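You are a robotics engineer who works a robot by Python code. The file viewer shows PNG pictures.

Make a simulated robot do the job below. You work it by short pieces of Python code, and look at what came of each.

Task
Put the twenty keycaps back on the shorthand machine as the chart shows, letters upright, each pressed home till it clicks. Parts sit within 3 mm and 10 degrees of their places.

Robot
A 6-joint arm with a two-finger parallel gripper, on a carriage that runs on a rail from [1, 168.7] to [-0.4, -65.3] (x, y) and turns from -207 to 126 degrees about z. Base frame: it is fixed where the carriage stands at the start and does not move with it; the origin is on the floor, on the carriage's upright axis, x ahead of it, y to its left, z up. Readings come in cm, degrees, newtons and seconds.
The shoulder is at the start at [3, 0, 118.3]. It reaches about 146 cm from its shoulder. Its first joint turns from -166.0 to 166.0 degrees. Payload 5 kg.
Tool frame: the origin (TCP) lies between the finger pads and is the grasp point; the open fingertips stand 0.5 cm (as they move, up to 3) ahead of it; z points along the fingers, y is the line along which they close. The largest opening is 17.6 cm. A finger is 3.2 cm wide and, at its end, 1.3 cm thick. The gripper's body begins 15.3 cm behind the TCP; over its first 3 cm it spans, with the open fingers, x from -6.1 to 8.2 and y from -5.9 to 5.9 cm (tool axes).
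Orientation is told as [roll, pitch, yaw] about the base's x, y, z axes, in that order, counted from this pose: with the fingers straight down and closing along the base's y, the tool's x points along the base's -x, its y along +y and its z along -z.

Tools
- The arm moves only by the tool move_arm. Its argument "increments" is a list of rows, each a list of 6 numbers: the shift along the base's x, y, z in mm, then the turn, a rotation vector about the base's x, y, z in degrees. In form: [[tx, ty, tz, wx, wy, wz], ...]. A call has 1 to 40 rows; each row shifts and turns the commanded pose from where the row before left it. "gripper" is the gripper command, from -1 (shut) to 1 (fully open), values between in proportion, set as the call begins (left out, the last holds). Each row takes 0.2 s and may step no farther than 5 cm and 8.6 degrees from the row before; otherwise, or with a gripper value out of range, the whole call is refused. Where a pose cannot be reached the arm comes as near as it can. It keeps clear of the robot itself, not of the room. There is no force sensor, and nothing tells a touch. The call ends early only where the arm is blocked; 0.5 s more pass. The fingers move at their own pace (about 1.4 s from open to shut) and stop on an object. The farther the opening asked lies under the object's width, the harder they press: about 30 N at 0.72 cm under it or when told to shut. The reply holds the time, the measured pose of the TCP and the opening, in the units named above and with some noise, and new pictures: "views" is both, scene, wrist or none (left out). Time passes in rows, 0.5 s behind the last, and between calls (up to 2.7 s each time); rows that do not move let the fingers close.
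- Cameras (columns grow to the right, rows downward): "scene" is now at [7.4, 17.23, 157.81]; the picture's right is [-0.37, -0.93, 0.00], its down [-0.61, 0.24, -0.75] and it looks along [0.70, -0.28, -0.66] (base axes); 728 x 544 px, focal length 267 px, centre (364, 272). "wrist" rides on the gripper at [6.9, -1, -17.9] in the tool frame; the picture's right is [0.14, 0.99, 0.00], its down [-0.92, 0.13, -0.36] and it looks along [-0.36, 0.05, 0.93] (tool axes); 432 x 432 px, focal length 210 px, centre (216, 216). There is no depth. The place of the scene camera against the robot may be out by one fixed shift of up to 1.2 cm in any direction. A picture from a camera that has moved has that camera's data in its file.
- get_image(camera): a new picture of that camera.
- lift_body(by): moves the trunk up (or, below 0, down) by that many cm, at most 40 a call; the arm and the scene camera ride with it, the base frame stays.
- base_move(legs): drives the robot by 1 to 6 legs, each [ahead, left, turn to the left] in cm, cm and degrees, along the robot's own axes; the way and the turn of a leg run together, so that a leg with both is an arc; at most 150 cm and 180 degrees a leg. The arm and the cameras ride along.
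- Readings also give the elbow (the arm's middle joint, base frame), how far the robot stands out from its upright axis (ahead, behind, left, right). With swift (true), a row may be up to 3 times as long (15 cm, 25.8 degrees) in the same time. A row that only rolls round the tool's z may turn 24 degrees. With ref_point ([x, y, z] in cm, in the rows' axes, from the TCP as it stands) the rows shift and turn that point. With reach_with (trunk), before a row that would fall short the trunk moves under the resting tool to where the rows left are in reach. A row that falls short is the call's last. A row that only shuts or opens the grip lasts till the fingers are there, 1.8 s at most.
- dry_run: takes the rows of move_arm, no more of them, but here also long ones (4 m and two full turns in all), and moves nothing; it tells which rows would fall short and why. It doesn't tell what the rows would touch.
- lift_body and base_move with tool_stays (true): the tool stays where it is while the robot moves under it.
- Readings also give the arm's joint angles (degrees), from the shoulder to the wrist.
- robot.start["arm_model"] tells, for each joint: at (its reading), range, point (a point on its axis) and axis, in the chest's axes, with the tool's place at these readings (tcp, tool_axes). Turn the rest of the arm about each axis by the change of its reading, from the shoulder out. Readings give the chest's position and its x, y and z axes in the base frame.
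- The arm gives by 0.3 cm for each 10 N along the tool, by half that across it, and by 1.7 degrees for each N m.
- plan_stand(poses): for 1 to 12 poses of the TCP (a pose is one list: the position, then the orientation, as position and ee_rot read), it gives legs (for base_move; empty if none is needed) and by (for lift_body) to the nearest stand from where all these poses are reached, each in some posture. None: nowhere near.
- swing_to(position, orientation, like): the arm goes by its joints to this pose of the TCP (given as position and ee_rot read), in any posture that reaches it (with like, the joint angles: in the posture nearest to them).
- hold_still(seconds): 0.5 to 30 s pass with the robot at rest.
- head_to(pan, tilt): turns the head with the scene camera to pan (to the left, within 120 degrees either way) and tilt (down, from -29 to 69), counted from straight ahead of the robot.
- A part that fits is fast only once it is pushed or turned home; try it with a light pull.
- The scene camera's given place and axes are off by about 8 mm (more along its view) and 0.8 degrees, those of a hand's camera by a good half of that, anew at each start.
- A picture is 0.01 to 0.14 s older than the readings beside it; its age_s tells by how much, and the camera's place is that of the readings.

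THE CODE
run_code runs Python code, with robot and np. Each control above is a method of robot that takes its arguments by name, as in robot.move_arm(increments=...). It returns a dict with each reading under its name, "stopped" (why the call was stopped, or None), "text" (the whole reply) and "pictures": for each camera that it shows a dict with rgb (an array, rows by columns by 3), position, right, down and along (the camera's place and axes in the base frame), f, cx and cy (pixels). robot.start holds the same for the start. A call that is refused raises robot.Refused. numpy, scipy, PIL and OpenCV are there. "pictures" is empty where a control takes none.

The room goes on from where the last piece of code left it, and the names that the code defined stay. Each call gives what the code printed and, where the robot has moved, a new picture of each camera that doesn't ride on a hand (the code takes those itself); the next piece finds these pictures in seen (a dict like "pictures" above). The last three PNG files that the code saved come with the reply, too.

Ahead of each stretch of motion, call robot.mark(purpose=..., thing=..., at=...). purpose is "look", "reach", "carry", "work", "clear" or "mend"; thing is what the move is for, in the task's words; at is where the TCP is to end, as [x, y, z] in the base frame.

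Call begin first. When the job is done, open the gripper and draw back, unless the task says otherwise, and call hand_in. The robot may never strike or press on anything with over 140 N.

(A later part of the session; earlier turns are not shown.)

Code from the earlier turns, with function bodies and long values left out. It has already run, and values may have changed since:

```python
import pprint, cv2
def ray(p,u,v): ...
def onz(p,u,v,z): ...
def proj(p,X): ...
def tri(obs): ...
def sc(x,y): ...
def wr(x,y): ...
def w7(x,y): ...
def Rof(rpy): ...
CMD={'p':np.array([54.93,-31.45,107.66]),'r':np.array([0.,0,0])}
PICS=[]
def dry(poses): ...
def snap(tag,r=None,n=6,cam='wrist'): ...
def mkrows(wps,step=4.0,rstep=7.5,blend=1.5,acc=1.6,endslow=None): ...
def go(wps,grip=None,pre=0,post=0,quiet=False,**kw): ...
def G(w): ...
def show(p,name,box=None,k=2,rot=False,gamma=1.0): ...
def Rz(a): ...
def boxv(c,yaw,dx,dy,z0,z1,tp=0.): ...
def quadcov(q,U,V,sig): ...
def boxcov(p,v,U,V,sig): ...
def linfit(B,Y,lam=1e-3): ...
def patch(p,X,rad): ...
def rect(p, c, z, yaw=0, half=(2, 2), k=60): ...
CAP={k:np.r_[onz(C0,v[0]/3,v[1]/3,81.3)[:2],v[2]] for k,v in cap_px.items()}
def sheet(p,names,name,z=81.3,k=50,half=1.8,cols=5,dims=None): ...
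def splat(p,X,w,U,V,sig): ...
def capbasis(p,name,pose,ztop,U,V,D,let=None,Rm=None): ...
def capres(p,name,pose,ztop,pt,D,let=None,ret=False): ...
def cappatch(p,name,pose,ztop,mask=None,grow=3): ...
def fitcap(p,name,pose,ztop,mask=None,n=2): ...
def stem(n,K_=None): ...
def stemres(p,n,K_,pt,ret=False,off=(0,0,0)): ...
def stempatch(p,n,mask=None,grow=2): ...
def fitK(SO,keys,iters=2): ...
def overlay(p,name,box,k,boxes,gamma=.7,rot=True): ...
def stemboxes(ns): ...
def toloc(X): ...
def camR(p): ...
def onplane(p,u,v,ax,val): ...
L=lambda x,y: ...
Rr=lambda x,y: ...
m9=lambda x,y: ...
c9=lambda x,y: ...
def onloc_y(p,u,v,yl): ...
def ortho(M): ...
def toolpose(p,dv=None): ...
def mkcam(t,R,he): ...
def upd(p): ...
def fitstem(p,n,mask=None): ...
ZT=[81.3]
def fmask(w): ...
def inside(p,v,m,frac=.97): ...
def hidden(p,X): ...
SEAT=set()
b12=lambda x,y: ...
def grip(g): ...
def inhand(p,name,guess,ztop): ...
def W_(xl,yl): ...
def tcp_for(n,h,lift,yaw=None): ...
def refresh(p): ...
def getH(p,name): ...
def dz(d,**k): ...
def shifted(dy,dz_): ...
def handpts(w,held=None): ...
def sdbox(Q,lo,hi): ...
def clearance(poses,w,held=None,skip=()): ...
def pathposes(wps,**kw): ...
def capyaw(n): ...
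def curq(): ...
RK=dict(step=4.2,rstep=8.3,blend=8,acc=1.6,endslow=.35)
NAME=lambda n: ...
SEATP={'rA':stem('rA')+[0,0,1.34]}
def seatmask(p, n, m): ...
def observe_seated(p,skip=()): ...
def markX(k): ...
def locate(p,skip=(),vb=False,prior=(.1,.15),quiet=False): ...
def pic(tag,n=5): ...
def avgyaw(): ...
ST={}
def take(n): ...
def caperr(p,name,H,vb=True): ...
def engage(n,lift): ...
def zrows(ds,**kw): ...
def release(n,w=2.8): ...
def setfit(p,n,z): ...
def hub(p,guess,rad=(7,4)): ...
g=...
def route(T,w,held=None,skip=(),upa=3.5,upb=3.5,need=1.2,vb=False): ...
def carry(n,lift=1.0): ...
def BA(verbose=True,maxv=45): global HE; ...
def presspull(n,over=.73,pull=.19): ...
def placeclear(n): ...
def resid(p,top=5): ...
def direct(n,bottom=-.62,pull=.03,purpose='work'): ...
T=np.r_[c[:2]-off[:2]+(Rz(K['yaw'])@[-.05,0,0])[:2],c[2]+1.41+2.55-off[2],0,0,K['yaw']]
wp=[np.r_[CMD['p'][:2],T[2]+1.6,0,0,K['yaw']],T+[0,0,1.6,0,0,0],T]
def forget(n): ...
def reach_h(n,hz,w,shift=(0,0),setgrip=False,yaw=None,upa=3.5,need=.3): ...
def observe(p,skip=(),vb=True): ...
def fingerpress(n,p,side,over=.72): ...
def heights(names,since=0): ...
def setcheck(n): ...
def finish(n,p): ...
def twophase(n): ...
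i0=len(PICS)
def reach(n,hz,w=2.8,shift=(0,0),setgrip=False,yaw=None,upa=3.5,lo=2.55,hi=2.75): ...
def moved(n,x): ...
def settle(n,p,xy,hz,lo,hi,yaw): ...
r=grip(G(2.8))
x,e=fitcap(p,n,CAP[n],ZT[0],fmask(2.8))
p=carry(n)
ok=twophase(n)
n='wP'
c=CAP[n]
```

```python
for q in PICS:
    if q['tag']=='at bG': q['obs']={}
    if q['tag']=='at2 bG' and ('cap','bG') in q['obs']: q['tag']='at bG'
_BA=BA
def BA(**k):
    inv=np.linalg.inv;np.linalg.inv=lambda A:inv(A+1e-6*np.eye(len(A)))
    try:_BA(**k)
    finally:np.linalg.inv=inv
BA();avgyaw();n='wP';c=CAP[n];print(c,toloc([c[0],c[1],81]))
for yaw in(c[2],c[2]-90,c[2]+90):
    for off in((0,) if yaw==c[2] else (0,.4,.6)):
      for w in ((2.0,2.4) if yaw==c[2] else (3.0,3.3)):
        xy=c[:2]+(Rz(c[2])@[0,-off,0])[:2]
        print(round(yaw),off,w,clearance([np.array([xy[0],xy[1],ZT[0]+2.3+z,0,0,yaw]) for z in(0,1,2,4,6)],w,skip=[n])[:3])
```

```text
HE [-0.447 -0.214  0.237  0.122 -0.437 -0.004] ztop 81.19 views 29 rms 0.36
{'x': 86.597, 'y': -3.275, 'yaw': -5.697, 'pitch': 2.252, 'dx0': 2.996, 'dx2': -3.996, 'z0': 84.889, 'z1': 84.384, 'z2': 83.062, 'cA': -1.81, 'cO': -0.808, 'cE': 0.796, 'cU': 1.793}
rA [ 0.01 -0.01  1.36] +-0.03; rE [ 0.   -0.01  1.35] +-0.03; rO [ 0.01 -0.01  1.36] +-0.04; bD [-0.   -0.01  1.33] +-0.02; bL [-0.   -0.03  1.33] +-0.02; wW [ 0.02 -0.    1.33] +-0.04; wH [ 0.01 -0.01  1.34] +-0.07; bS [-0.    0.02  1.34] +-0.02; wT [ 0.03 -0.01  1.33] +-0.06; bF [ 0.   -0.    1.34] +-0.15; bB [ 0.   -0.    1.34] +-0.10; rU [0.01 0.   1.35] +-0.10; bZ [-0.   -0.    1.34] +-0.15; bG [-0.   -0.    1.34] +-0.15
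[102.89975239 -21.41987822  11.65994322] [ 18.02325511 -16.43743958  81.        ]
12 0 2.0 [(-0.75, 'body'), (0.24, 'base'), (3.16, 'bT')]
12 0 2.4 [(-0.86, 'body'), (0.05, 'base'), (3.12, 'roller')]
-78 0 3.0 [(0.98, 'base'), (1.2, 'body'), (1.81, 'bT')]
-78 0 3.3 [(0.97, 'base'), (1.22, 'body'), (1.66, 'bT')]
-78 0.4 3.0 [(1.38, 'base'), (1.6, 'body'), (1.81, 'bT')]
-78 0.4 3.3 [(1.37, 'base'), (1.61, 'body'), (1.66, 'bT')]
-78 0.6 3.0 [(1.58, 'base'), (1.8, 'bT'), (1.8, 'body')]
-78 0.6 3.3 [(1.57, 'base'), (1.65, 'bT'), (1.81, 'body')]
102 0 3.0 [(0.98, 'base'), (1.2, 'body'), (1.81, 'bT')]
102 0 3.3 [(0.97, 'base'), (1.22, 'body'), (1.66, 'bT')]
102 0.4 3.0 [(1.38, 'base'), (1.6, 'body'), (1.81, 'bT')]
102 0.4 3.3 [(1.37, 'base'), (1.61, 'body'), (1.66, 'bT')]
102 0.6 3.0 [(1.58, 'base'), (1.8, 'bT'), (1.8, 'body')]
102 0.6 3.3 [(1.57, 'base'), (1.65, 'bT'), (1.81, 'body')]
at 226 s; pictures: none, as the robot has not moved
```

```python
i0=len(PICS);yaw=c[2]-90
p=reach(n,2.3,w=3.2,shift=(.15,0),setgrip=True,upa=4.5,yaw=yaw,lo=2.1,hi=2.5)
r=grip(G(1.25));assert 1.9<r['width']<2.25
q=curq();T=q+[0,-3.5,.02,0,0,0];T[5]=-95
wp=[q+[0,0,.9,0,0,0],T+[0,0,.9,0,0,0],T];print(clearance(pathposes(wp,step=1.5,acc=.7,blend=1),2.1,skip=[n])[:3])
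robot.mark(purpose='carry',thing=NAME(n),at=[float(v) for v in T[:3]])
r=go(wp,step=1.5,acc=.7,blend=1,endslow=.5)
r=grip(G(3.0))
p=pic('down '+n);locate(p,skip=[n])
g=np.r_[p['t'][:2]+[0,.15],c[2]+T[5]-q[5]];x,e=fitcap(p,n,g,ZT[0],fmask(3.0));print(x,g,e)
overlay(p,'a.png',(156,150,276,250),8,[(boxv(x,x[2],2.1,1.6,ZT[0]-1.3,ZT[0]),(0,255,0))],gamma=.7)
```

```text
== wP clear [(1.12, 'base'), (1.36, 'body')]
Traceback (most recent call last):
  File "code72", line 3, in <module>
    p=reach(n,2.3,w=3.2,shift=(.15,0),setgrip=True,upa=4.5,yaw=yaw,lo=2.1,hi=2.5)
  File "code64", line 16, in reach
    wp=route(T,w,upa=upa,upb=4)
  File "code40", line 24, in route
    raise Exception('no route')
Exception: no route
at 226 s; pictures: none, as the robot has not moved
```

```python
xy=c[:2]+(Rz(yaw)@[.15,0,0])[:2];T=np.array([xy[0],xy[1],ZT[0]+2.32,0,0,yaw]);A=curq()
wp=[A+[0,0,4.5,0,0,0],np.r_[W_(3,-19),92,0,0,-45],np.r_[W_(13,-18.5),90,0,0,yaw],T+[0,0,4,0,0,0],T]
ps=[q for q in pathposes(wp,**RK) if np.linalg.norm((q-A)[:2])>.7];cl=clearance(ps,3.2,skip=[n]);print(cl[:4])
assert cl[0][0]>.9
robot.mark(purpose='reach',thing=NAME(n),at=[float(v) for v in T[:3]])
r=go(wp,grip=G(3.2),post=1,**RK);assert not r['stopped']
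p=pic('at '+n);locate(p);p=settle(n,p,xy,2.3,2.1,2.5,yaw)
r=grip(G(1.25));assert 1.9<r['width']<2.25
q=curq();T=q+[0,-3.5,.02,0,0,0];T[5]=-95
wp=[q+[0,0,.9,0,0,0],T+[0,0,.9,0,0,0],T];cl=clearance(pathposes(wp,step=1.5,acc=.7,blend=1),2.1,skip=[n]);print(cl[:3]);assert cl[0][0]>.6
robot.mark(purpose='carry',thing=NAME(n),at=[float(v) for v in T[:3]])
r=go(wp,step=1.5,acc=.7,blend=1,endslow=.5)
r=grip(G(3.0))
p=pic('down '+n);locate(p,skip=[n])
g=np.r_[p['t'][:2]+[0,.15],c[2]+T[5]-q[5]];x,e=fitcap(p,n,g,ZT[0],fmask(3.0));print(x,g,e)
overlay(p,'a.png',(156,150,276,250),8,[(boxv(x,x[2],2.1,1.6,ZT[0]-1.3,ZT[0]),(0,255,0))],gamma=.7)
```

```text
[(1.12, 'base'), (1.36, 'body'), (1.71, 'bT'), (1.94, '@bL')]
18 rows t 229.3 pos [102.67, -21.43, 83.38] [0.0, 0.2, -78.5] err [-0.26  0.14 -0.13] w 3.2 stopped None
 at wP: 3 marks rms 0.13 tool [102.68 -21.42  83.52] minus cmd [-0.25  0.15  0.01] [-0.05  0.07  0.01] w 3.2
  off [-0.19 -0.21  0.03] hz 2.33
grip t 230.5 w 2.1 [102.66, -21.44, 83.38] None
[(1.13, 'base'), (1.4, 'body'), (2.14, 'bT')]
7 rows t 232.4 pos [102.85, -24.92, 83.59] [0.2, -0.3, -95.1] err [-0.08  0.15  0.06] w 2.1 stopped None
grip t 232.9 w 3.04 [102.85, -24.92, 83.57] None
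 down wP: 1 marks rms 0.04 tool [102.79 -24.93  83.61] minus cmd [-0.14  0.13  0.08] [ 0.13 -0.18 -0.03] w 3.04
[103.0316672  -24.67875657  -5.77351747] [102.79390913 -24.78446332  -5.        ] 16.36005114224332
at 233 s; pictures: scene, a.png
```

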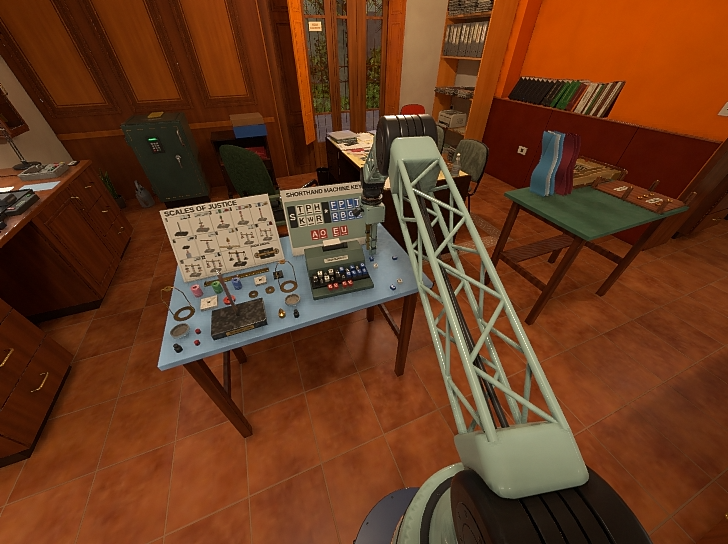

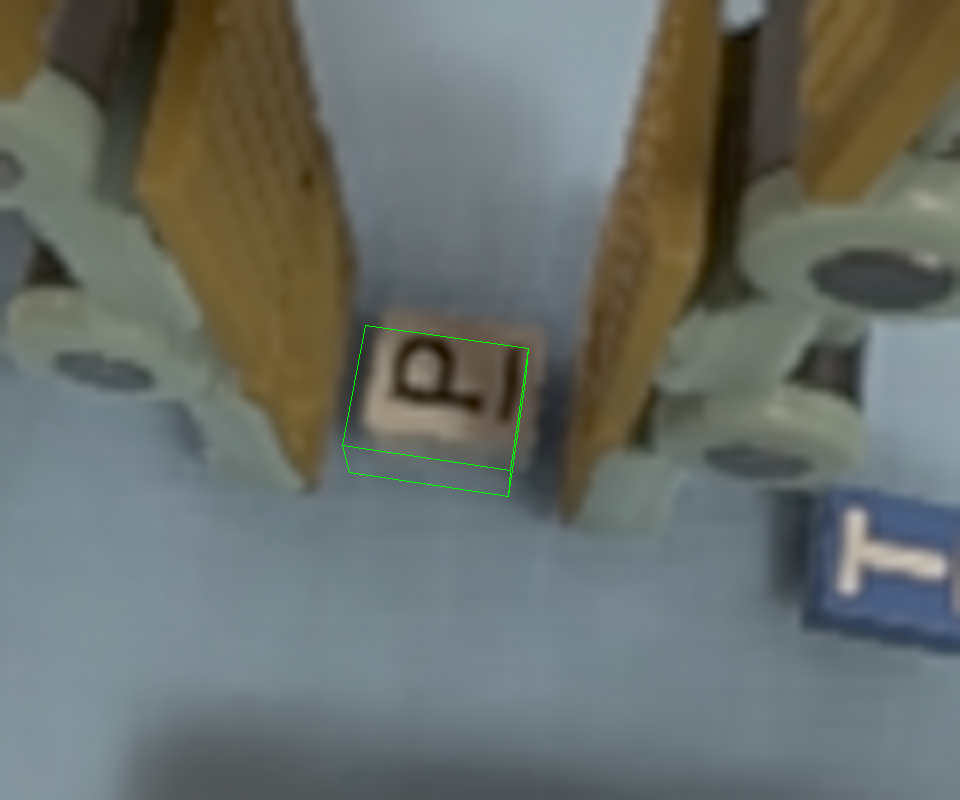

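```python
def multifit(p,n,g,z,m,d=.2):
    R_=[fitcap(p,n,np.array(g)+[a,b,0],z,m) for a in(-d,0,d) for b in(-d,0,d)];R_.sort(key=lambda t:t[1]);return R_[0]
x,e=multifit(p,n,np.r_[p['t'][:2]+[0,-.05],-5],ZT[0],fmask(3.0));print(x,e,p['t'])
overlay(p,'a.png',(156,150,276,250),8,[(boxv(x,x[2],2.1,1.6,ZT[0]-1.3,ZT[0]),(0,255,0))],gamma=.7)
assert e<14 and np.linalg.norm(x[:2]-p['t'][:2])<.25
moved(n,x);c=CAP[n];off=p['t']-CMD['p']
q=curq();T=np.array([c[0]-off[0]-.05,c[1]-off[1],ZT[0]+3.5,0,0,c[2]])
wp=[q+[0,0,1.9,0,0,0],T+[0,0,.7,0,0,0],T];kw=dict(step=2.5,rstep=8.3,acc=1.2,blend=1.2,endslow=.5)
cl=clearance(pathposes(wp,**kw),3.04);print(cl[:3]);assert cl[0][0]>.2
robot.mark(purpose='reach',thing=NAME(n),at=[float(c[0]),float(c[1]),float(ZT[0]+2.56)])
r=go(wp,post=1,**kw)
p=pic('hov '+n);locate(p,skip=[n],vb=True)
x,e=multifit(p,n,c,ZT[0],fmask(3.0),.1);print(x,e)
overlay(p,'b.png',(156,150,276,250),8,[(boxv(x,x[2],2.1,1.6,ZT[0]-1.3,ZT[0]),(0,255,0))],gamma=.7)
```

```text
[102.7880646  -25.02245399  -7.52000651] 14.790518003580464 [102.79390913 -24.93446332  83.61036397]
Traceback (most recent call last):
  File "code74", line 6, in <module>
    assert e<14 and np.linalg.norm(x[:2]-p['t'][:2])<.25
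           ^^^^^^^^^^^^^^^^^^^^^^^^^^^^^^^^^^^^^^^^^^^^^
AssertionError
at 233 s; pictures: a.png
```

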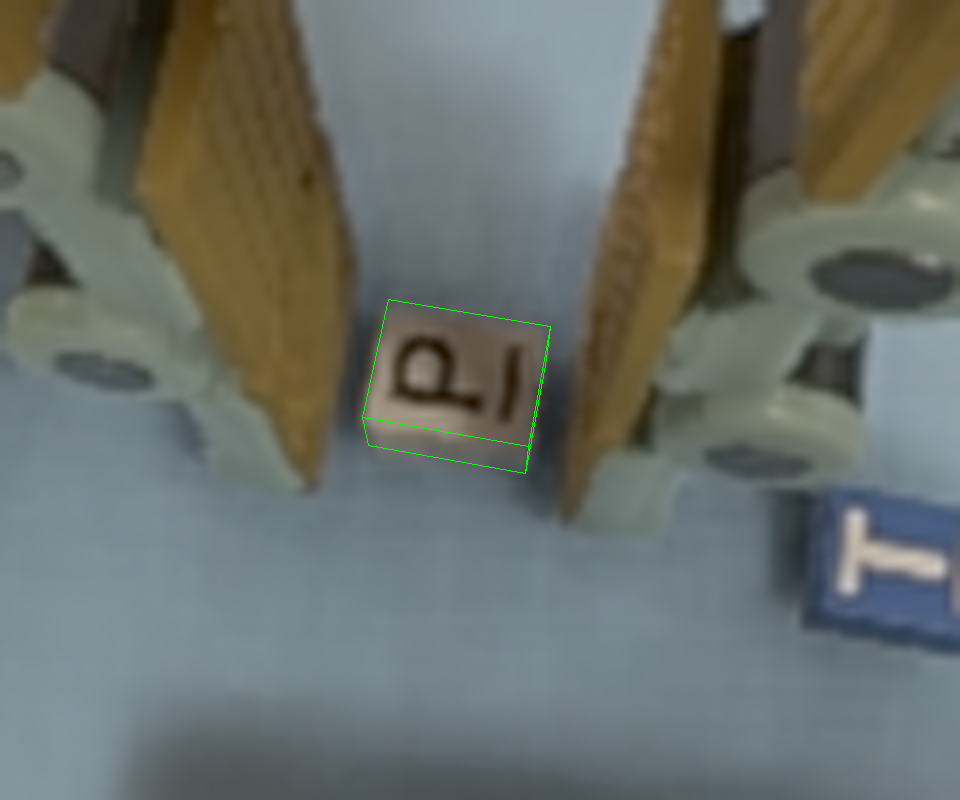

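```python
moved(n,[x[0],x[1]+.06,-5.3]);c=CAP[n];off=p['t']-CMD['p']
q=curq();T=np.array([c[0]-off[0]-.05,c[1]-off[1],ZT[0]+3.5,0,0,c[2]])
wp=[q+[0,0,1.9,0,0,0],T+[0,0,.7,0,0,0],T];kw=dict(step=2.5,rstep=8.3,acc=1.2,blend=1.2,endslow=.5)
cl=clearance(pathposes(wp,**kw),3.04);print(cl[:3]);assert cl[0][0]>.2
robot.mark(purpose='reach',thing=NAME(n),at=[float(c[0]),float(c[1]),float(ZT[0]+2.56)])
r=go(wp,post=1,**kw)
p=pic('hov '+n);locate(p,skip=[n],vb=True)
x,e=multifit(p,n,c,ZT[0],fmask(3.0),.1);print(x,e)
overlay(p,'b.png',(156,150,276,250),8,[(boxv(x,x[2],2.1,1.6,ZT[0]-1.3,ZT[0]),(0,255,0))],gamma=.7)
```

```text
[(0.32, 'wP'), (2.01, 'bT'), (2.13, 'body')]
16 rows t 236.4 pos [102.82, -24.75, 84.69] [0.2, 0.0, -5.6] err [-0.05  0.34  0.  ] w 3.04 stopped None
bR [-0.01  0.02 -0.49] 8; wK [-0.    0.05 -0.26] 14; bT [0.01 0.05 0.06] 7
 hov wP: 3 marks rms 0.18 tool [102.78 -24.89  84.73] minus cmd [-0.09  0.2   0.04] [ 0.09 -0.11 -0.12] w 3.04
[102.78263922 -24.97050741  -5.9482278 ] 12.15613861926733
at 236 s; pictures: scene, b.png
```

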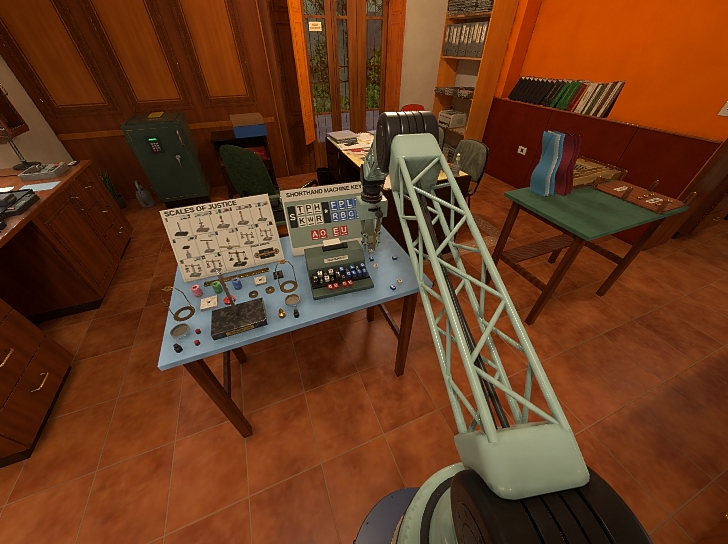

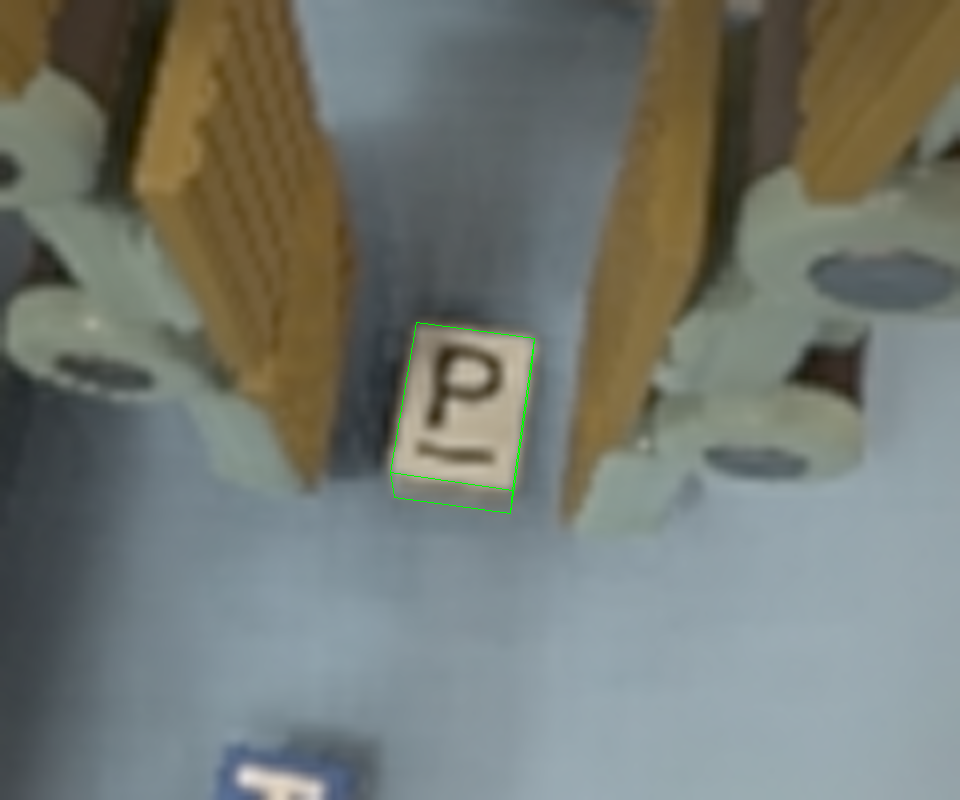

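```python
def capres(p,name,pose,ztop,pt,D,let=None,ret=False):
    U,V,I,Wt=pt
    cov,L,Un=capbasis(p,name,pose,ztop,U,V,D,let)
    bg=np.clip(1-sum(cov),0,1);a=(U-U.mean())/10;b=(V-V.mean())/10
    near=cv2.GaussianBlur(1-bg,(0,0),3.5);tp=cov[0]-.8*(L+Un)*(name[0]=='w')
    B=np.stack(cov+[L,Un,tp*a,tp*b,bg,bg*a,bg*b,bg*a*a,bg*a*b,bg*b*b,bg*near,bg*near*a,bg*near*b],-1).reshape(U.size,-1)
    w=Wt.reshape(-1,1);F,c_=linfit(B*w,I.reshape(-1,3)*w,.02)
    if ret: return (B@c_).reshape(I.shape)
    return (F-I.reshape(-1,3)*w).ravel()
x,e=fitcap(p,n,x,ZT[0],fmask(3.0));print(x,e)
moved(n,x);c=CAP[n]
p=settle(n,p,c[:2]+[-.05,0],2.55,2.50,2.63,c[2])
H=take(n);p=carry(n)
assert np.abs(ST['e'][:2]).max()<.3 and p['nm']>=5 and setcheck(n)
ok=twophase(n);print(ok)
heights(sorted(SEAT),since=i0)
show(PICS[-2],'a.png',(36,130,396,290),4,rot=True,gamma=.8)
```

```text
[102.78523728 -24.96786991  -5.91748387] 11.319567674507653
  off [0.04 0.08 0.99] hz 3.54
  corrected
 at2 wP: 4 marks rms 0.20 tool [102.74 -25.05  83.58] minus cmd [-0.09  0.13 -0.12] [ 0.09 -0.06 -0.03] w 3.04
  off [ 0.01 -0.08 -0.16] hz 2.39
  corrected
 at2 wP: 4 marks rms 0.21 tool [102.77 -24.93  83.85] minus cmd [-0.05  0.16 -0.  ] [ 0.09 -0.1  -0.04] w 3.04
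  off [0.03 0.04 0.11] hz 2.66
  corrected
 at2 wP: 4 marks rms 0.12 tool [102.74 -25.05  83.74] minus cmd [-0.05  0.08 -0.  ] [ 0.16 -0.06 -0.05] w 3.04
  off [ 0.01 -0.08 -0.  ] hz 2.55
grip t 239.3 w 1.58 [102.82, -25.04, 83.83] None
 held wP: 3 marks rms 0.16 tool [102.73 -25.04  83.75] minus cmd [-0.05  0.09  0.01] [ 0.16 -0.07 -0.05] w 1.58
 in hand wP world [102.78 -25.03  -7.02] tool [-0.042  0.011  2.561] dyaw -1.1 e 7.8
 grip depth 0.44
 over wP: 16 marks rms 0.47 tool [89.9   1.02 89.89] minus cmd [-0.08  0.12  0.13] [ 0.06 -0.07 -0.29] w 1.58
  cap bottom minus stem [-0.082  0.109  1.135] | in hand [-0.04  0.01] dyaw -0.1 fit 8
  at set clear [(-0.01, '@wH'), (-0.01, '@wT'), (0.6, 'body'), (0.65, '@wW')]
 in wP: 16 marks rms 0.39 tool [90.04  0.92 89.25] minus cmd [-0.03  0.13  0.17] [-0.03 -0.03 -0.28] w 1.58
  cap bottom minus stem [0.052 0.004 0.496] | in hand [-0.038  0.012] dyaw -0.5 fit 8
grip t 244.1 w 2.22 [90.01, 0.93, 89.21] None
  on stem: off [ 0.02 -0.01 -0.31] fit 11
grip t 245.6 w 0.0 [90.22, 0.97, 89.67] None
  pressed: tcp over plate 4.043 load 23 N side [0.02 0.  ] roll/pitch [-0.06 -0.05] marks 16
True
heights over seat: bD -0.00; bG -0.06; bL 0.02; bS -0.06; bZ -0.04
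at 247 s; pictures: scene, a.png
```

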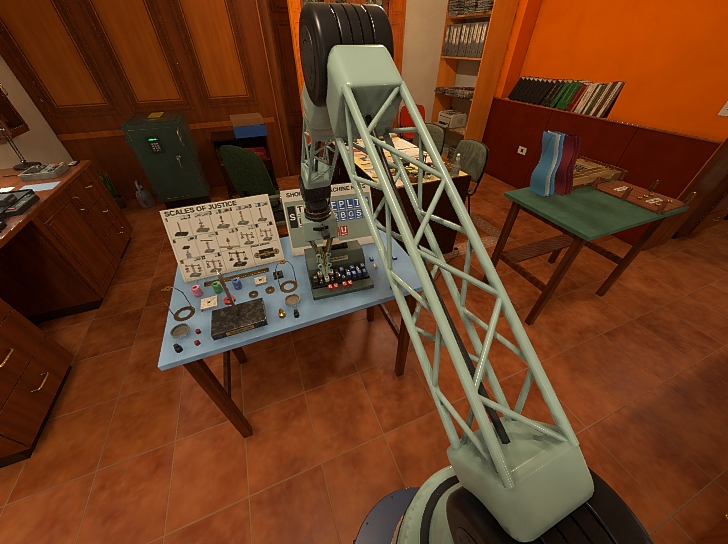

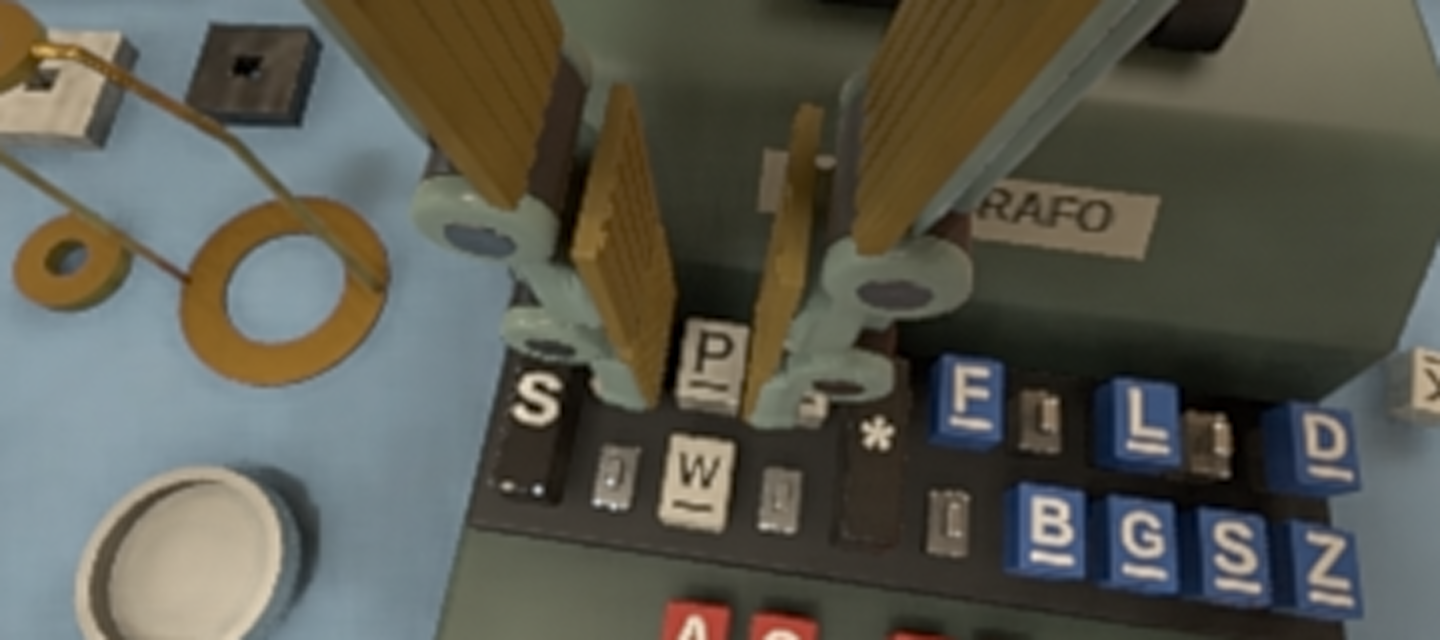

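```python
def settle(n,p,xy,hz,lo,hi,yaw):
    for it in range(4):
        assert p['rms']<1.3,'marks disagree'
        e=p['t']-[xy[0],xy[1],ZT[0]+hz];el=Rz(yaw).T@e;h=p['t'][2]-ZT[0];print('  off',np.round(el,2),'hz %.2f'%h)
        if lo<=h<=hi and abs(el[0])<.25 and abs(el[1])<.32:return p
        if lo<=h<=hi:e[2]=0
        elif e[2]<0:e[2]*=.6
        r=go([np.r_[CMD['p']-e,0,0,yaw]],step=.5,acc=.5,quiet=True,post=1);print('  corrected')
        p=pic('at2 '+n);locate(p)
    raise Exception('height')
def reach(n,hz=2.57,w=2.8,shift=(0,0),setgrip=True,yaw=None,upa=4.5,lo=2.5,hi=2.64,need=1.2,wp=None):
    avgyaw();c=CAP[n];yaw=capyaw(n) if yaw is None else yaw
    xy=c[:2]+(Rz(yaw)@[shift[0],shift[1],0])[:2]
    T=np.array([xy[0],xy[1],ZT[0]+hz+.02,0,0,yaw]);cl=clearance([T+[0,0,z,0,0,0] for z in(0,.5,1,2)],w,skip=[n]);print('==',n,'clear',cl[:2])
    assert cl[0][0]>.35
    T[:2]-=[-.1,.1]   # the arm's usual offset
    wp=route(T,w,upa=upa,upb=4,need=need) if wp is None else wp(T)
    robot.mark(purpose='reach',thing=NAME(n),at=[float(v) for v in T[:3]])
    r=go(wp,grip=G(w) if setgrip else None,quiet=True,post=1,**RK);assert not r['stopped'],r['text']
    p=pic('at '+n);locate(p)
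    return settle(n,p,xy,hz,lo,hi,yaw)
i0=len(PICS)
n='bR';p=reach(n,shift=(-.08,0));H=take(n);p=carry(n)
assert np.abs(ST['e'][:2]).max()<.3 and p['nm']>=5 and setcheck(n)
ok=twophase(n);print(ok)
heights(sorted(SEAT),since=i0)
show(PICS[-2],'a.png',(36,130,396,290),4,rot=True,gamma=.8)
```

```text
== bR clear [(8.02, 'wK'), (8.26, 'bT')]
 at bR: 4 marks rms 0.28 tool [ 93.69 -33.38  83.74] minus cmd [-0.15  0.05 -0.04] [ 0.1  -0.12  0.13] w 2.81
  off [-0.05  0.05 -0.02] hz 2.55
grip t 251.8 w 1.56 [93.66, -33.44, 83.77] None
 held bR: 3 marks rms 0.25 tool [ 93.71 -33.37  83.73] minus cmd [-0.14  0.06 -0.05] [ 0.13 -0.08  0.19] w 1.56
 in hand bR world [ 93.69 -33.23  83.32] tool [-0.131  0.02   2.544] dyaw -2.2 e 8.0
 grip depth 0.46
 over bR: 12 marks rms 0.23 tool [85.98 -5.5  89.33] minus cmd [-0.26  0.02  0.11] [ 0.17 -0.18 -0.06] w 1.56
  cap bottom minus stem [-0.235  0.01   1.107] | in hand [-0.142  0.016] dyaw -0.6 fit 6
  at set clear [(-0.01, '@bB'), (-0.01, 'star'), (0.55, '@bF'), (1.14, '@bP')]
 in bR: 12 marks rms 0.22 tool [86.28 -5.42 88.75] minus cmd [-0.2   0.11  0.15] [ 0.02 -0.24 -0.06] w 1.56
  cap bottom minus stem [0.062 0.077 0.524] | in hand [-0.141  0.014] dyaw -0.8 fit 7
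Traceback (most recent call last):
  File "code77", line 26, in <module>
    ok=twophase(n);print(ok)
  File "code59", line 14, in twophase
    assert ST['e'][2]<.52,'not on the blade'
           ^^^^^^^^^^^^^^
AssertionError: not on the blade
at 256 s; pictures: scene
```

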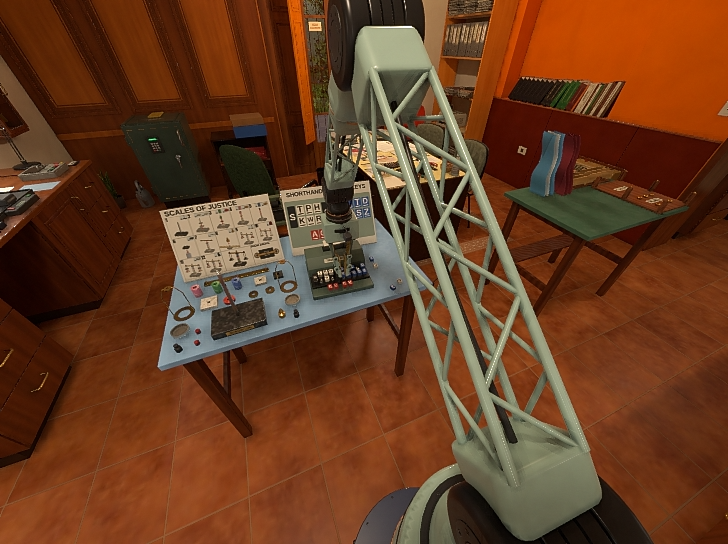

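```python
e=ST['e']
r=go([curq()+[-e[0]*.8,-e[1]*.8,-.1,0,0,0]],step=.2,acc=.2,post=1)
p=pic('in2 '+n);locate(p,skip=[n]);ST['e']=caperr(p,n,ST['H']);print('tip over neighbour',round(p['t'][2]-2.965-stem(n)[2]-1.33,2))
assert ST['e'][2]<.5 and np.abs(ST['e'][:2]).max()<.1
ok=finish(n,p);print(ok)
heights(sorted(SEAT),since=i0)
show(PICS[-2],'a.png',(36,130,396,290),4,rot=True,gamma=.8)
```

```text
3 rows t 257.1 pos [86.25, -5.52, 88.68] [0.0, -0.1, -5.8] err [-0.18  0.07  0.18] w 1.56 stopped None
 in2 bR: 12 marks rms 0.21 tool [86.28 -5.45 88.64] minus cmd [-0.15  0.14  0.14] [-0.15 -0.16 -0.06] w 1.56
  cap bottom minus stem [0.053 0.038 0.412] | in hand [-0.14   0.013] dyaw -0.9 fit 7
tip over neighbour -0.04
grip t 257.9 w 2.19 [86.4, -5.12, 88.58] None
  on stem: off [ 0.02 -0.   -2.68] fit 8
grip t 259.4 w 0.02 [86.46, -5.35, 88.93] None
  pressed: tcp over plate 4.044 load 23 N side [0.1  0.08] roll/pitch [-0.09 -0.12] marks 13
True
heights over seat: bD -0.02; bF -0.03; bZ -0.06; wT 0.01; wW 0.01
at 261 s; pictures: scene, a.png
```

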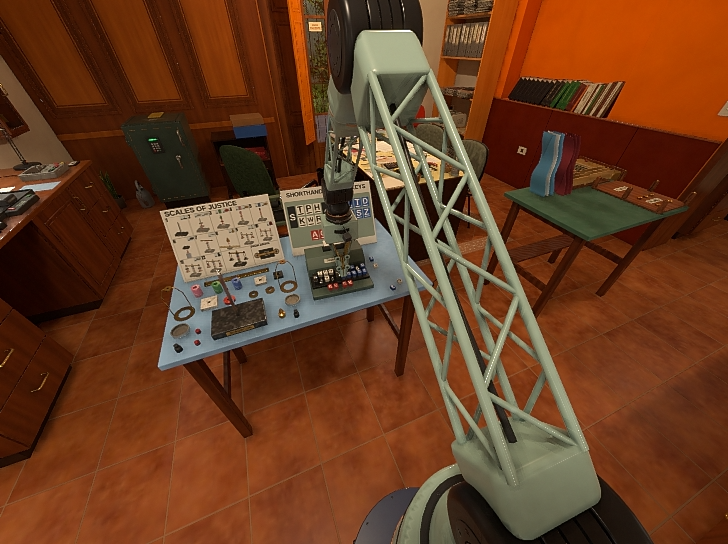

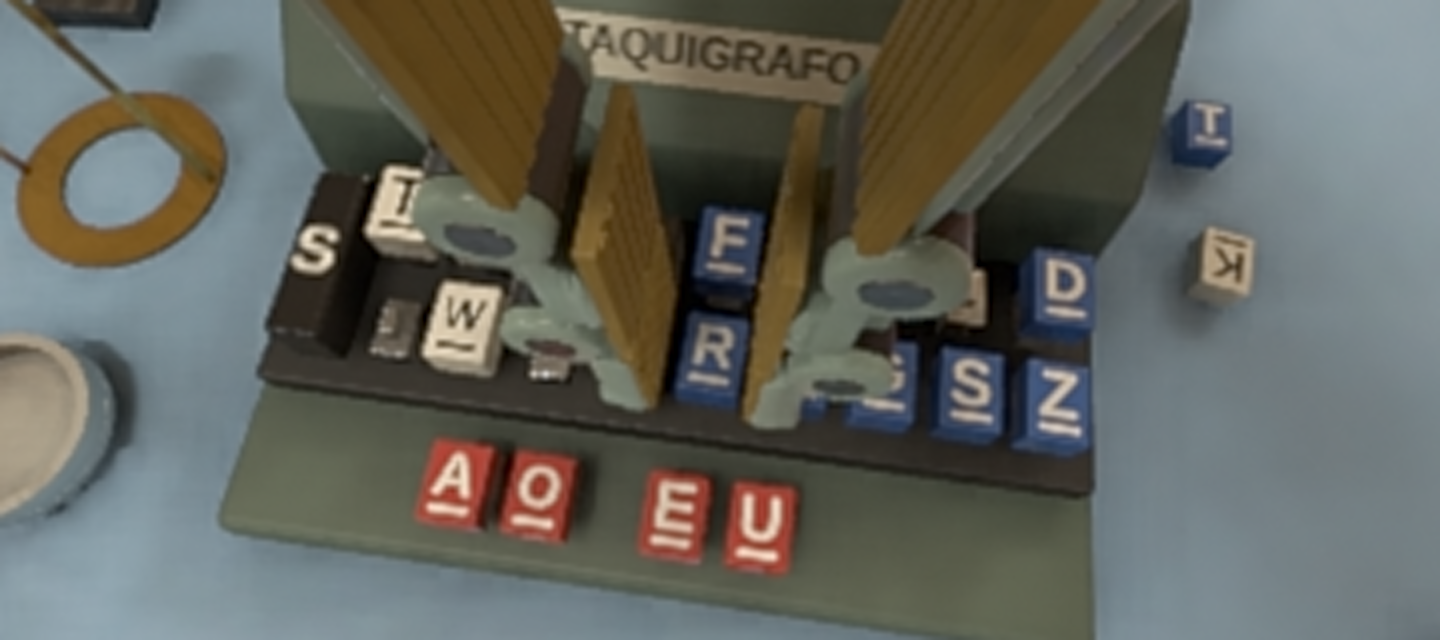

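```python
def finish(n,p):
    side=(p['t']-stem(n))[:2]
    r=grip(G(2.05));r=zrows([.28,.22])
    p=pic('up '+n);locate(p,skip=[n],quiet=True);d=setfit(p,n,1.44);del SEATP[n]
    assert abs(d[0])<.2 and abs(d[1])<.12 and abs(d[2])<6,'cap askew'
    return fingerpress(n,p,side)
def twophase(n):
    H=ST['H'];lift=2.97-H[2]+.04
    p=engage(n,lift)
    if ST['e'][2]>.51:
        e=ST['e'];r=go([curq()+[-e[0]*.8,-e[1]*.8,min(lift,.47)-e[2],0,0,0]],step=.2,acc=.2,post=1,quiet=True)
        p=pic('in2 '+n);locate(p,skip=[n]);ST['e']=caperr(p,n,ST['H'])
    assert ST['e'][2]<.53,'not on the blade'
    assert np.abs(ST['e'][:2]).max()<.12,'off the axis'
    return finish(n,p)
def sidepath(w,n):
    def f(T):
        A=curq();L_=toloc(T[:3])
        wp=[A+[0,0,4.5,0,0,0],np.r_[W_(2,-20.5),91.5,0,0,T[5]],np.r_[W_(L_[0],L_[1]-.5),88,0,0,T[5]],T+[0,0,1.5,0,0,0],T]
        ps=[q for q in pathposes(wp,**RK) if np.linalg.norm((q-A)[:2])>.7];cl=clearance(ps,w,skip=[n]);print('  path',cl[:3]);assert cl[0][0]>.5
        cl=clearance([q for q in ps if np.linalg.norm((q-T)[:2])>.25],w);print('  own',[c_ for c_ in cl if c_[1]==n]);assert cl[0][0]>.4
        return wp
    return f
i0=len(PICS)
n='bT';p=reach(n,w=2.6,shift=(-.05,-.1),wp=sidepath(2.6,n));H=take(n)
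```

```text
== bT clear [(0.7, 'body'), (2.34, 'base')]
  path [(0.79, 'body'), (1.98, '@bF'), (1.98, '@bL')]
  own [(2.71, 'bT')]
 at bT: 5 marks rms 0.34 tool [ 97.1  -22.85  83.71] minus cmd [-0.12  0.24 -0.07] [-0.14 -0.1   0.05] w 2.59
  off [-0.04  0.13 -0.05] hz 2.52
grip t 264.6 w 1.58 [97.18, -22.86, 83.67] None
 held bT: 4 marks rms 0.40 tool [ 97.1  -22.85  83.71] minus cmd [-0.12  0.23 -0.07] [-0.14 -0.1   0.05] w 1.58
 in hand bT world [ 97.19 -22.85  -7.81] tool [-0.077  0.019  2.522] dyaw 0.2 e 5.3
 grip depth 0.48
at 265 s; pictures: scene
```

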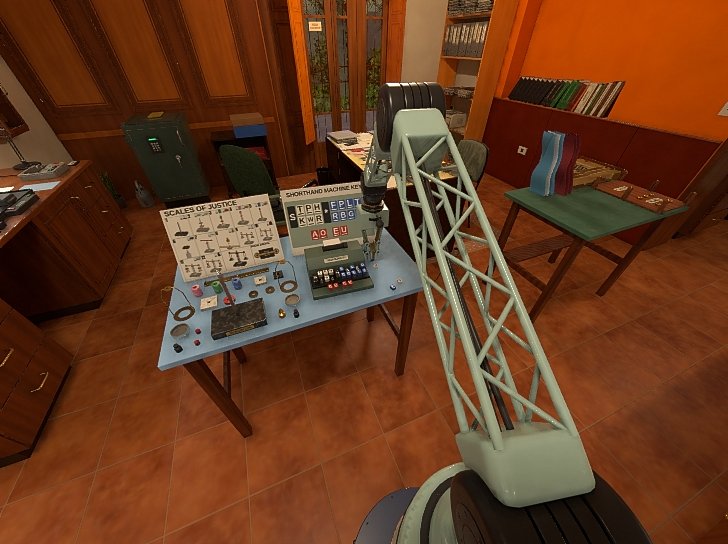

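```python
def carry(n,lift=1.0,need=1.2,yaw=None):
    H=ST['H'];T=tcp_for(n,H,lift,yaw);T[:3]-=[-.1,.08,.04];wp=route(T,1.6,held=H,upa=4,upb=3,need=need,vb=True)
    robot.mark(purpose='carry',thing=NAME(n),at=[float(v) for v in tcp_for(n,H,0,yaw)[:3]])
    r=go(wp,quiet=True,post=1,**RK);assert not r['stopped'],r['text']
    p=pic('over '+n);locate(p,skip=[n]);ST['e']=caperr(p,n,H);return p
p=carry(n,need=.9)
assert np.abs(ST['e'][:2]).max()<.3 and p['nm']>=5 and setcheck(n)
ok=twophase(n);print(ok)
heights(sorted(SEAT),since=i0)
show(PICS[-2],'a.png',(36,130,396,290),4,rot=True,gamma=.8)
```

```text
route [[97.2, -23.1, 87.8, -8.0], [88.7, -22.6, 92.7, -6.9], [88.7, -12.6, 92.7, -5.7], [88.7, -12.6, 89.7, -5.7]] [(1.55, 'body'), (2.11, '@bD')]
 over bT: 17 marks rms 0.47 tool [ 88.57 -12.4   89.8 ] minus cmd [-0.14  0.23  0.13] [-0.11 -0.12 -0.02] w 1.58
  cap bottom minus stem [-0.028  0.12   1.086] | in hand [-0.082  0.016] dyaw 0.0 fit 5
  at set clear [(-0.01, '@bD'), (-0.01, '@bL'), (0.56, '@bG'), (0.56, '@bZ')]
 in bT: 17 marks rms 0.44 tool [ 88.58 -12.5   89.19] minus cmd [-0.16  0.25  0.12] [-0.1  -0.15 -0.03] w 1.58
  cap bottom minus stem [-0.017  0.021  0.481] | in hand [-0.082  0.016] dyaw -0.0 fit 5
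grip t 268.9 w 1.97 [88.67, -12.49, 89.15] None
  on stem: off [-0.01 -0.02 -0.69] fit 6
grip t 270.4 w 0.01 [88.66, -12.58, 89.49] None
  pressed: tcp over plate 4.051 load 23 N side [ 0.13 -0.1 ] roll/pitch [-0.26 -0.32] marks 17
True
heights over seat: bD -0.00; bF -0.05; bS 0.04; bZ 0.03; rA 0.02; rO 0.02; wH 0.02; wP -0.03; wT 0.01; wW 0.01
at 272 s; pictures: scene, a.png
```

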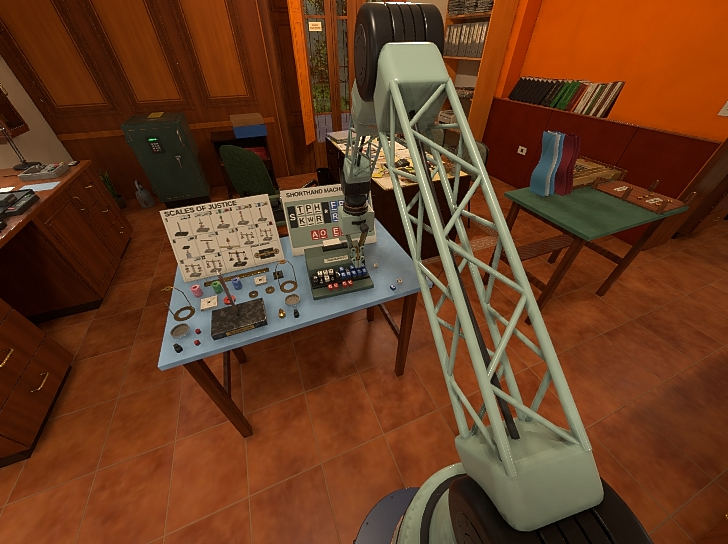

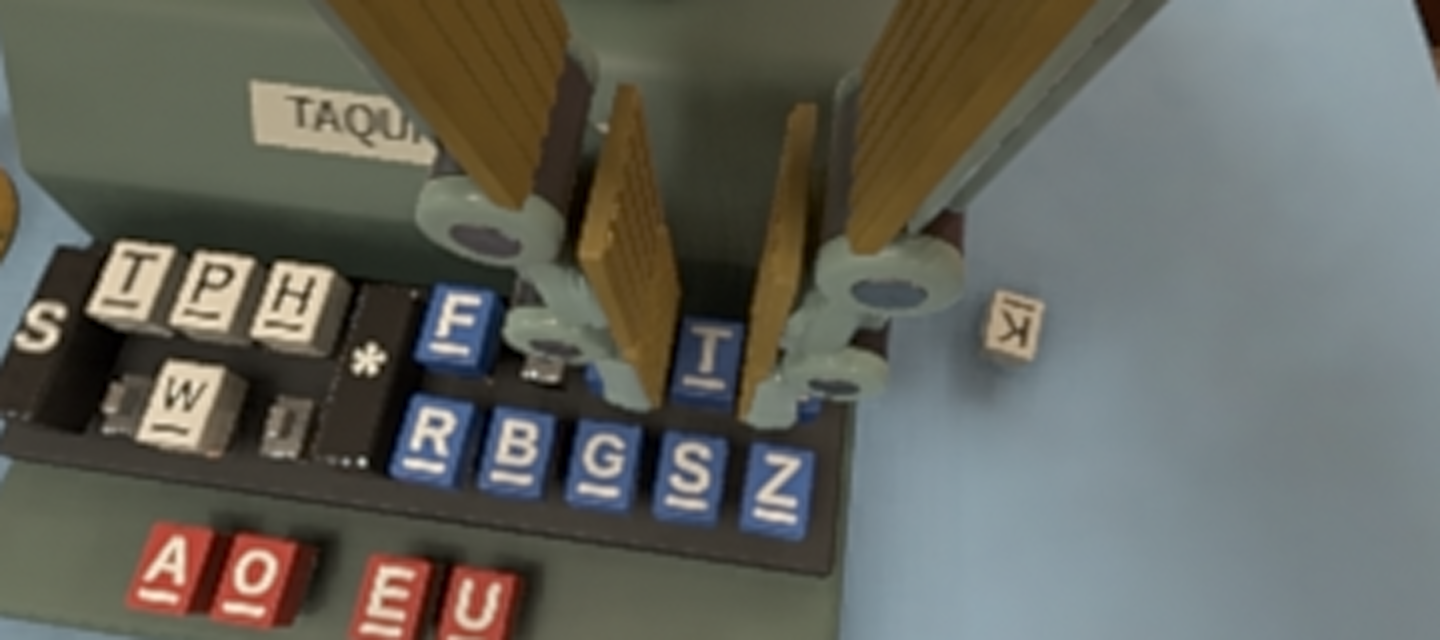

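```python
i0=len(PICS)
n='wR';p=reach(n,shift=(-.1,0));H=take(n);p=carry(n)
assert np.abs(ST['e'][:2]).max()<.3 and p['nm']>=5 and setcheck(n)
ok=twophase(n);print(ok)
heights(sorted(SEAT),since=i0)
show(PICS[-2],'a.png',(36,130,396,290),4,rot=True,gamma=.8)
```

```text
== wR clear [(0.81, 'bP'), (7.67, 'base')]
 at wR: 7 marks rms 0.32 tool [ 78.42 -27.53  83.89] minus cmd [-0.13  0.25  0.11] [-0.02 -0.01 -0.  ] w 2.81
  off [-0.05  0.14  0.13] hz 2.70
  corrected
 at2 wR: 7 marks rms 0.34 tool [ 78.47 -27.67  83.78] minus cmd [-0.1   0.26  0.13] [-0.03  0.1   0.01] w 2.81
  off [0.02 0.01 0.02] hz 2.59
grip t 275.9 w 1.6 [78.48, -27.84, 83.71] None
 held wR: 7 marks rms 0.29 tool [ 78.48 -27.68  83.78] minus cmd [-0.1   0.24  0.12] [-0.06  0.11  0.02] w 1.6
 in hand wR world [ 78.57 -27.67  -9.98] tool [-0.089  0.026  2.587] dyaw -0.7 e 8.5
 grip depth 0.41
 route [[78.6, -27.9, 89.2, -9.3], [86.8, -1.1, 92.2, -5.7], [86.8, -1.1, 89.2, -5.7]] [(1.21, '@bZ'), (1.28, '@bS')]
 over wR: 12 marks rms 0.26 tool [86.75 -0.87 89.3 ] minus cmd [-0.08  0.26  0.07] [-0.22 -0.08 -0.11] w 1.6
  cap bottom minus stem [0.027 0.136 1.03 ] | in hand [-0.094  0.027] dyaw 0.3 fit 9
  at set clear [(-0.01, '@wW'), (-0.01, 'star'), (0.44, '@wP'), (0.51, '@wH')]
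 in wR: 12 marks rms 0.33 tool [86.7  -1.06 88.77] minus cmd [-0.1   0.2   0.14] [-0.11 -0.27 -0.09] w 1.6
  cap bottom minus stem [-0.007 -0.048  0.497] | in hand [-0.094  0.028] dyaw 0.1 fit 8
grip t 280.6 w 2.03 [86.66, -1.14, 88.68] None
  on stem: off [ 0.01 -0.01 -0.49] fit 10
grip t 282.1 w 0.01 [86.74, -1.14, 89.1] None
  pressed: tcp over plate 4.060 load 23 N side [ 0.12 -0.02] roll/pitch [-0.05 -0.09] marks 12
True
heights over seat: bD -0.01; bG 0.00; bL -0.02; bS -0.00; bT -0.01; bZ -0.01; wH 0.04
at 283 s; pictures: scene, a.png
```

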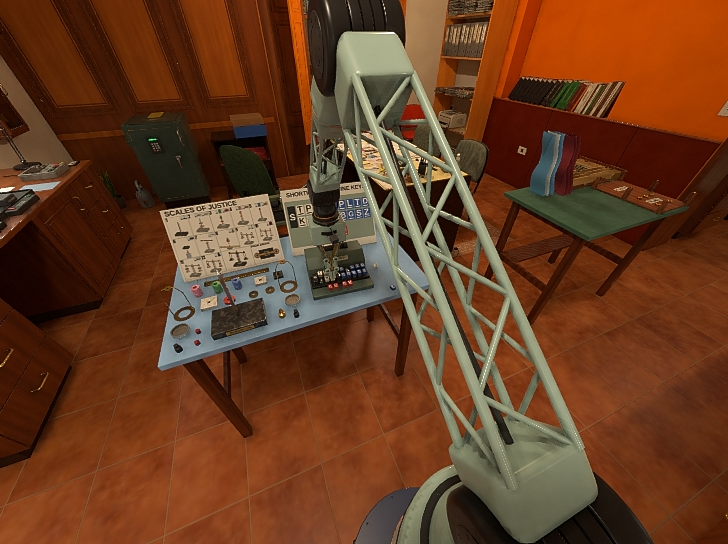

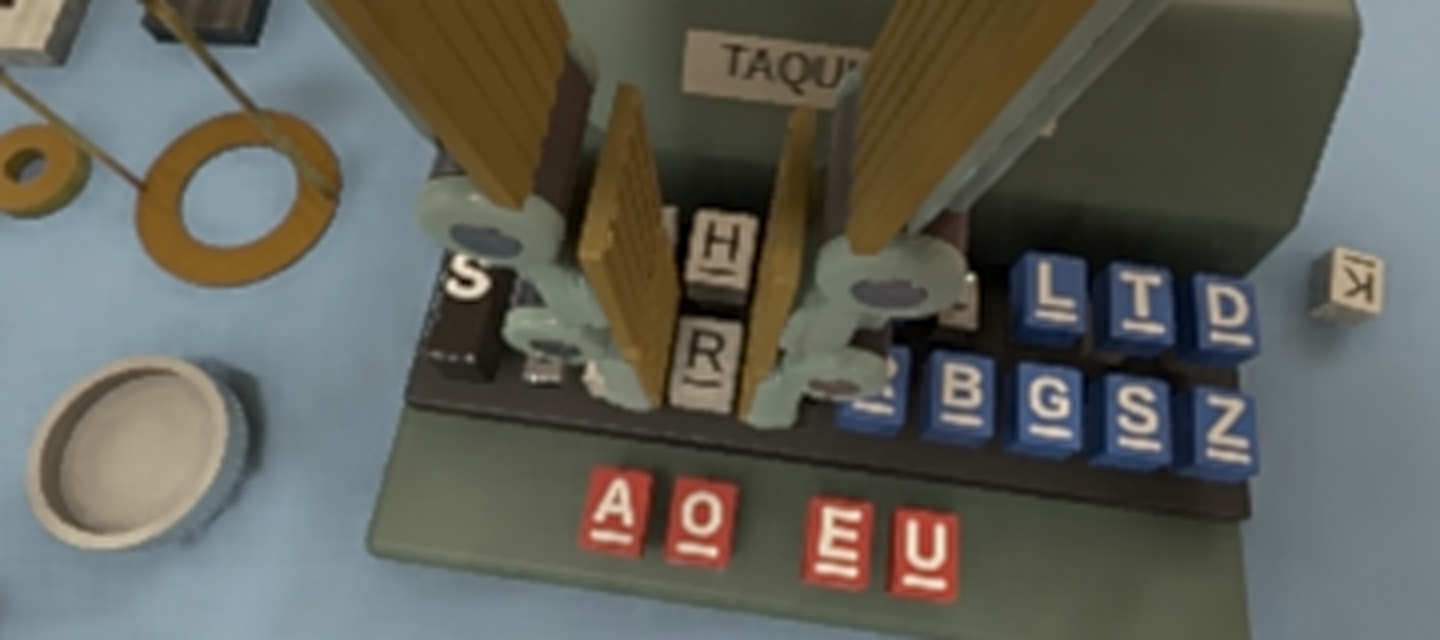

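```python
i0=len(PICS)
n='bP';p=reach(n,hz=2.55,shift=(-.03,0));H=take(n);p=carry(n)
assert np.abs(ST['e'][:2]).max()<.3 and p['nm']>=5 and setcheck(n)
ok=twophase(n);print(ok)
heights(sorted(SEAT),since=i0)
show(PICS[-2],'a.png',(36,130,396,290),4,rot=True,gamma=.8)
c=CAP['wK'];s_=stem('wK');print(c,s_)
for yw in(170,172,173,174.3):
    print(yw,dry([[c[0],c[1],90,0,0,c[2]-180],[88,-8,92,0,0,80],[s_[0],s_[1],92,0,0,yw],[s_[0],s_[1],87.7,0,0,yw]]))
```

```text
== bP clear [(4.21, 'base'), (7.17, 'deck')]
 at bP: 5 marks rms 0.22 tool [ 76.25 -23.33  83.82] minus cmd [-0.11  0.12  0.06] [0.09 0.04 0.04] w 2.81
  off [-0.01  0.02  0.08] hz 2.63
grip t 287.1 w 1.6 [76.29, -23.27, 83.8] None
 held bP: 2 marks rms 0.11 tool [ 76.28 -23.38  83.84] minus cmd [-0.08  0.06  0.08] [0.08 0.01 0.15] w 1.6
 in hand bP world [ 76.31 -23.37  15.41] tool [-0.036  0.003  2.652] dyaw -0.4 e 5.8
 grip depth 0.35
 route [[76.4, -23.4, 89.3, 15.6], [89.2, -8.1, 92.8, -5.7], [89.2, -8.1, 89.8, -5.7]] [(1.46, '@bZ'), (1.67, 'body')]
 over bP: 16 marks rms 0.35 tool [89.08 -7.9  89.82] minus cmd [-0.11  0.24  0.02] [-0.07 -0.12 -0.17] w 1.6
  cap bottom minus stem [0.002 0.146 0.977] | in hand [-0.042 -0.009] dyaw -1.2 fit 6
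  at set clear [(-0.01, '@bF'), (-0.01, '@bL'), (0.58, '@bG'), (0.58, '@bR')]
 in bP: 16 marks rms 0.40 tool [89.13 -8.06 89.26] minus cmd [-0.06  0.22  0.07] [-0.11  0.01 -0.16] w 1.6
  cap bottom minus stem [ 0.042 -0.018  0.414] | in hand [-0.042 -0.008] dyaw -1.2 fit 6
grip t 291.4 w 2.04 [89.22, -8.13, 89.16] None
  on stem: off [ 0.01 -0.02 -0.9 ] fit 6
grip t 292.9 w 0.0 [89.05, -8.01, 89.71] None
  pressed: tcp over plate 4.052 load 23 N side [-0.01 -0.  ] roll/pitch [-0.1  -0.09] marks 16
True
heights over seat: bZ -0.00; rA 0.02; rO 0.02; wH 0.03; wP -0.03; wT 0.00; wW 0.01
[ 91.86280288 -22.5408135  164.7203249 ] [87.26766724  3.44720661 84.38371771]
170 every row is in reach
172 every row is in reach
173 every row is in reach
174.3 every row is in reach
at 294 s; pictures: scene, a.png
```

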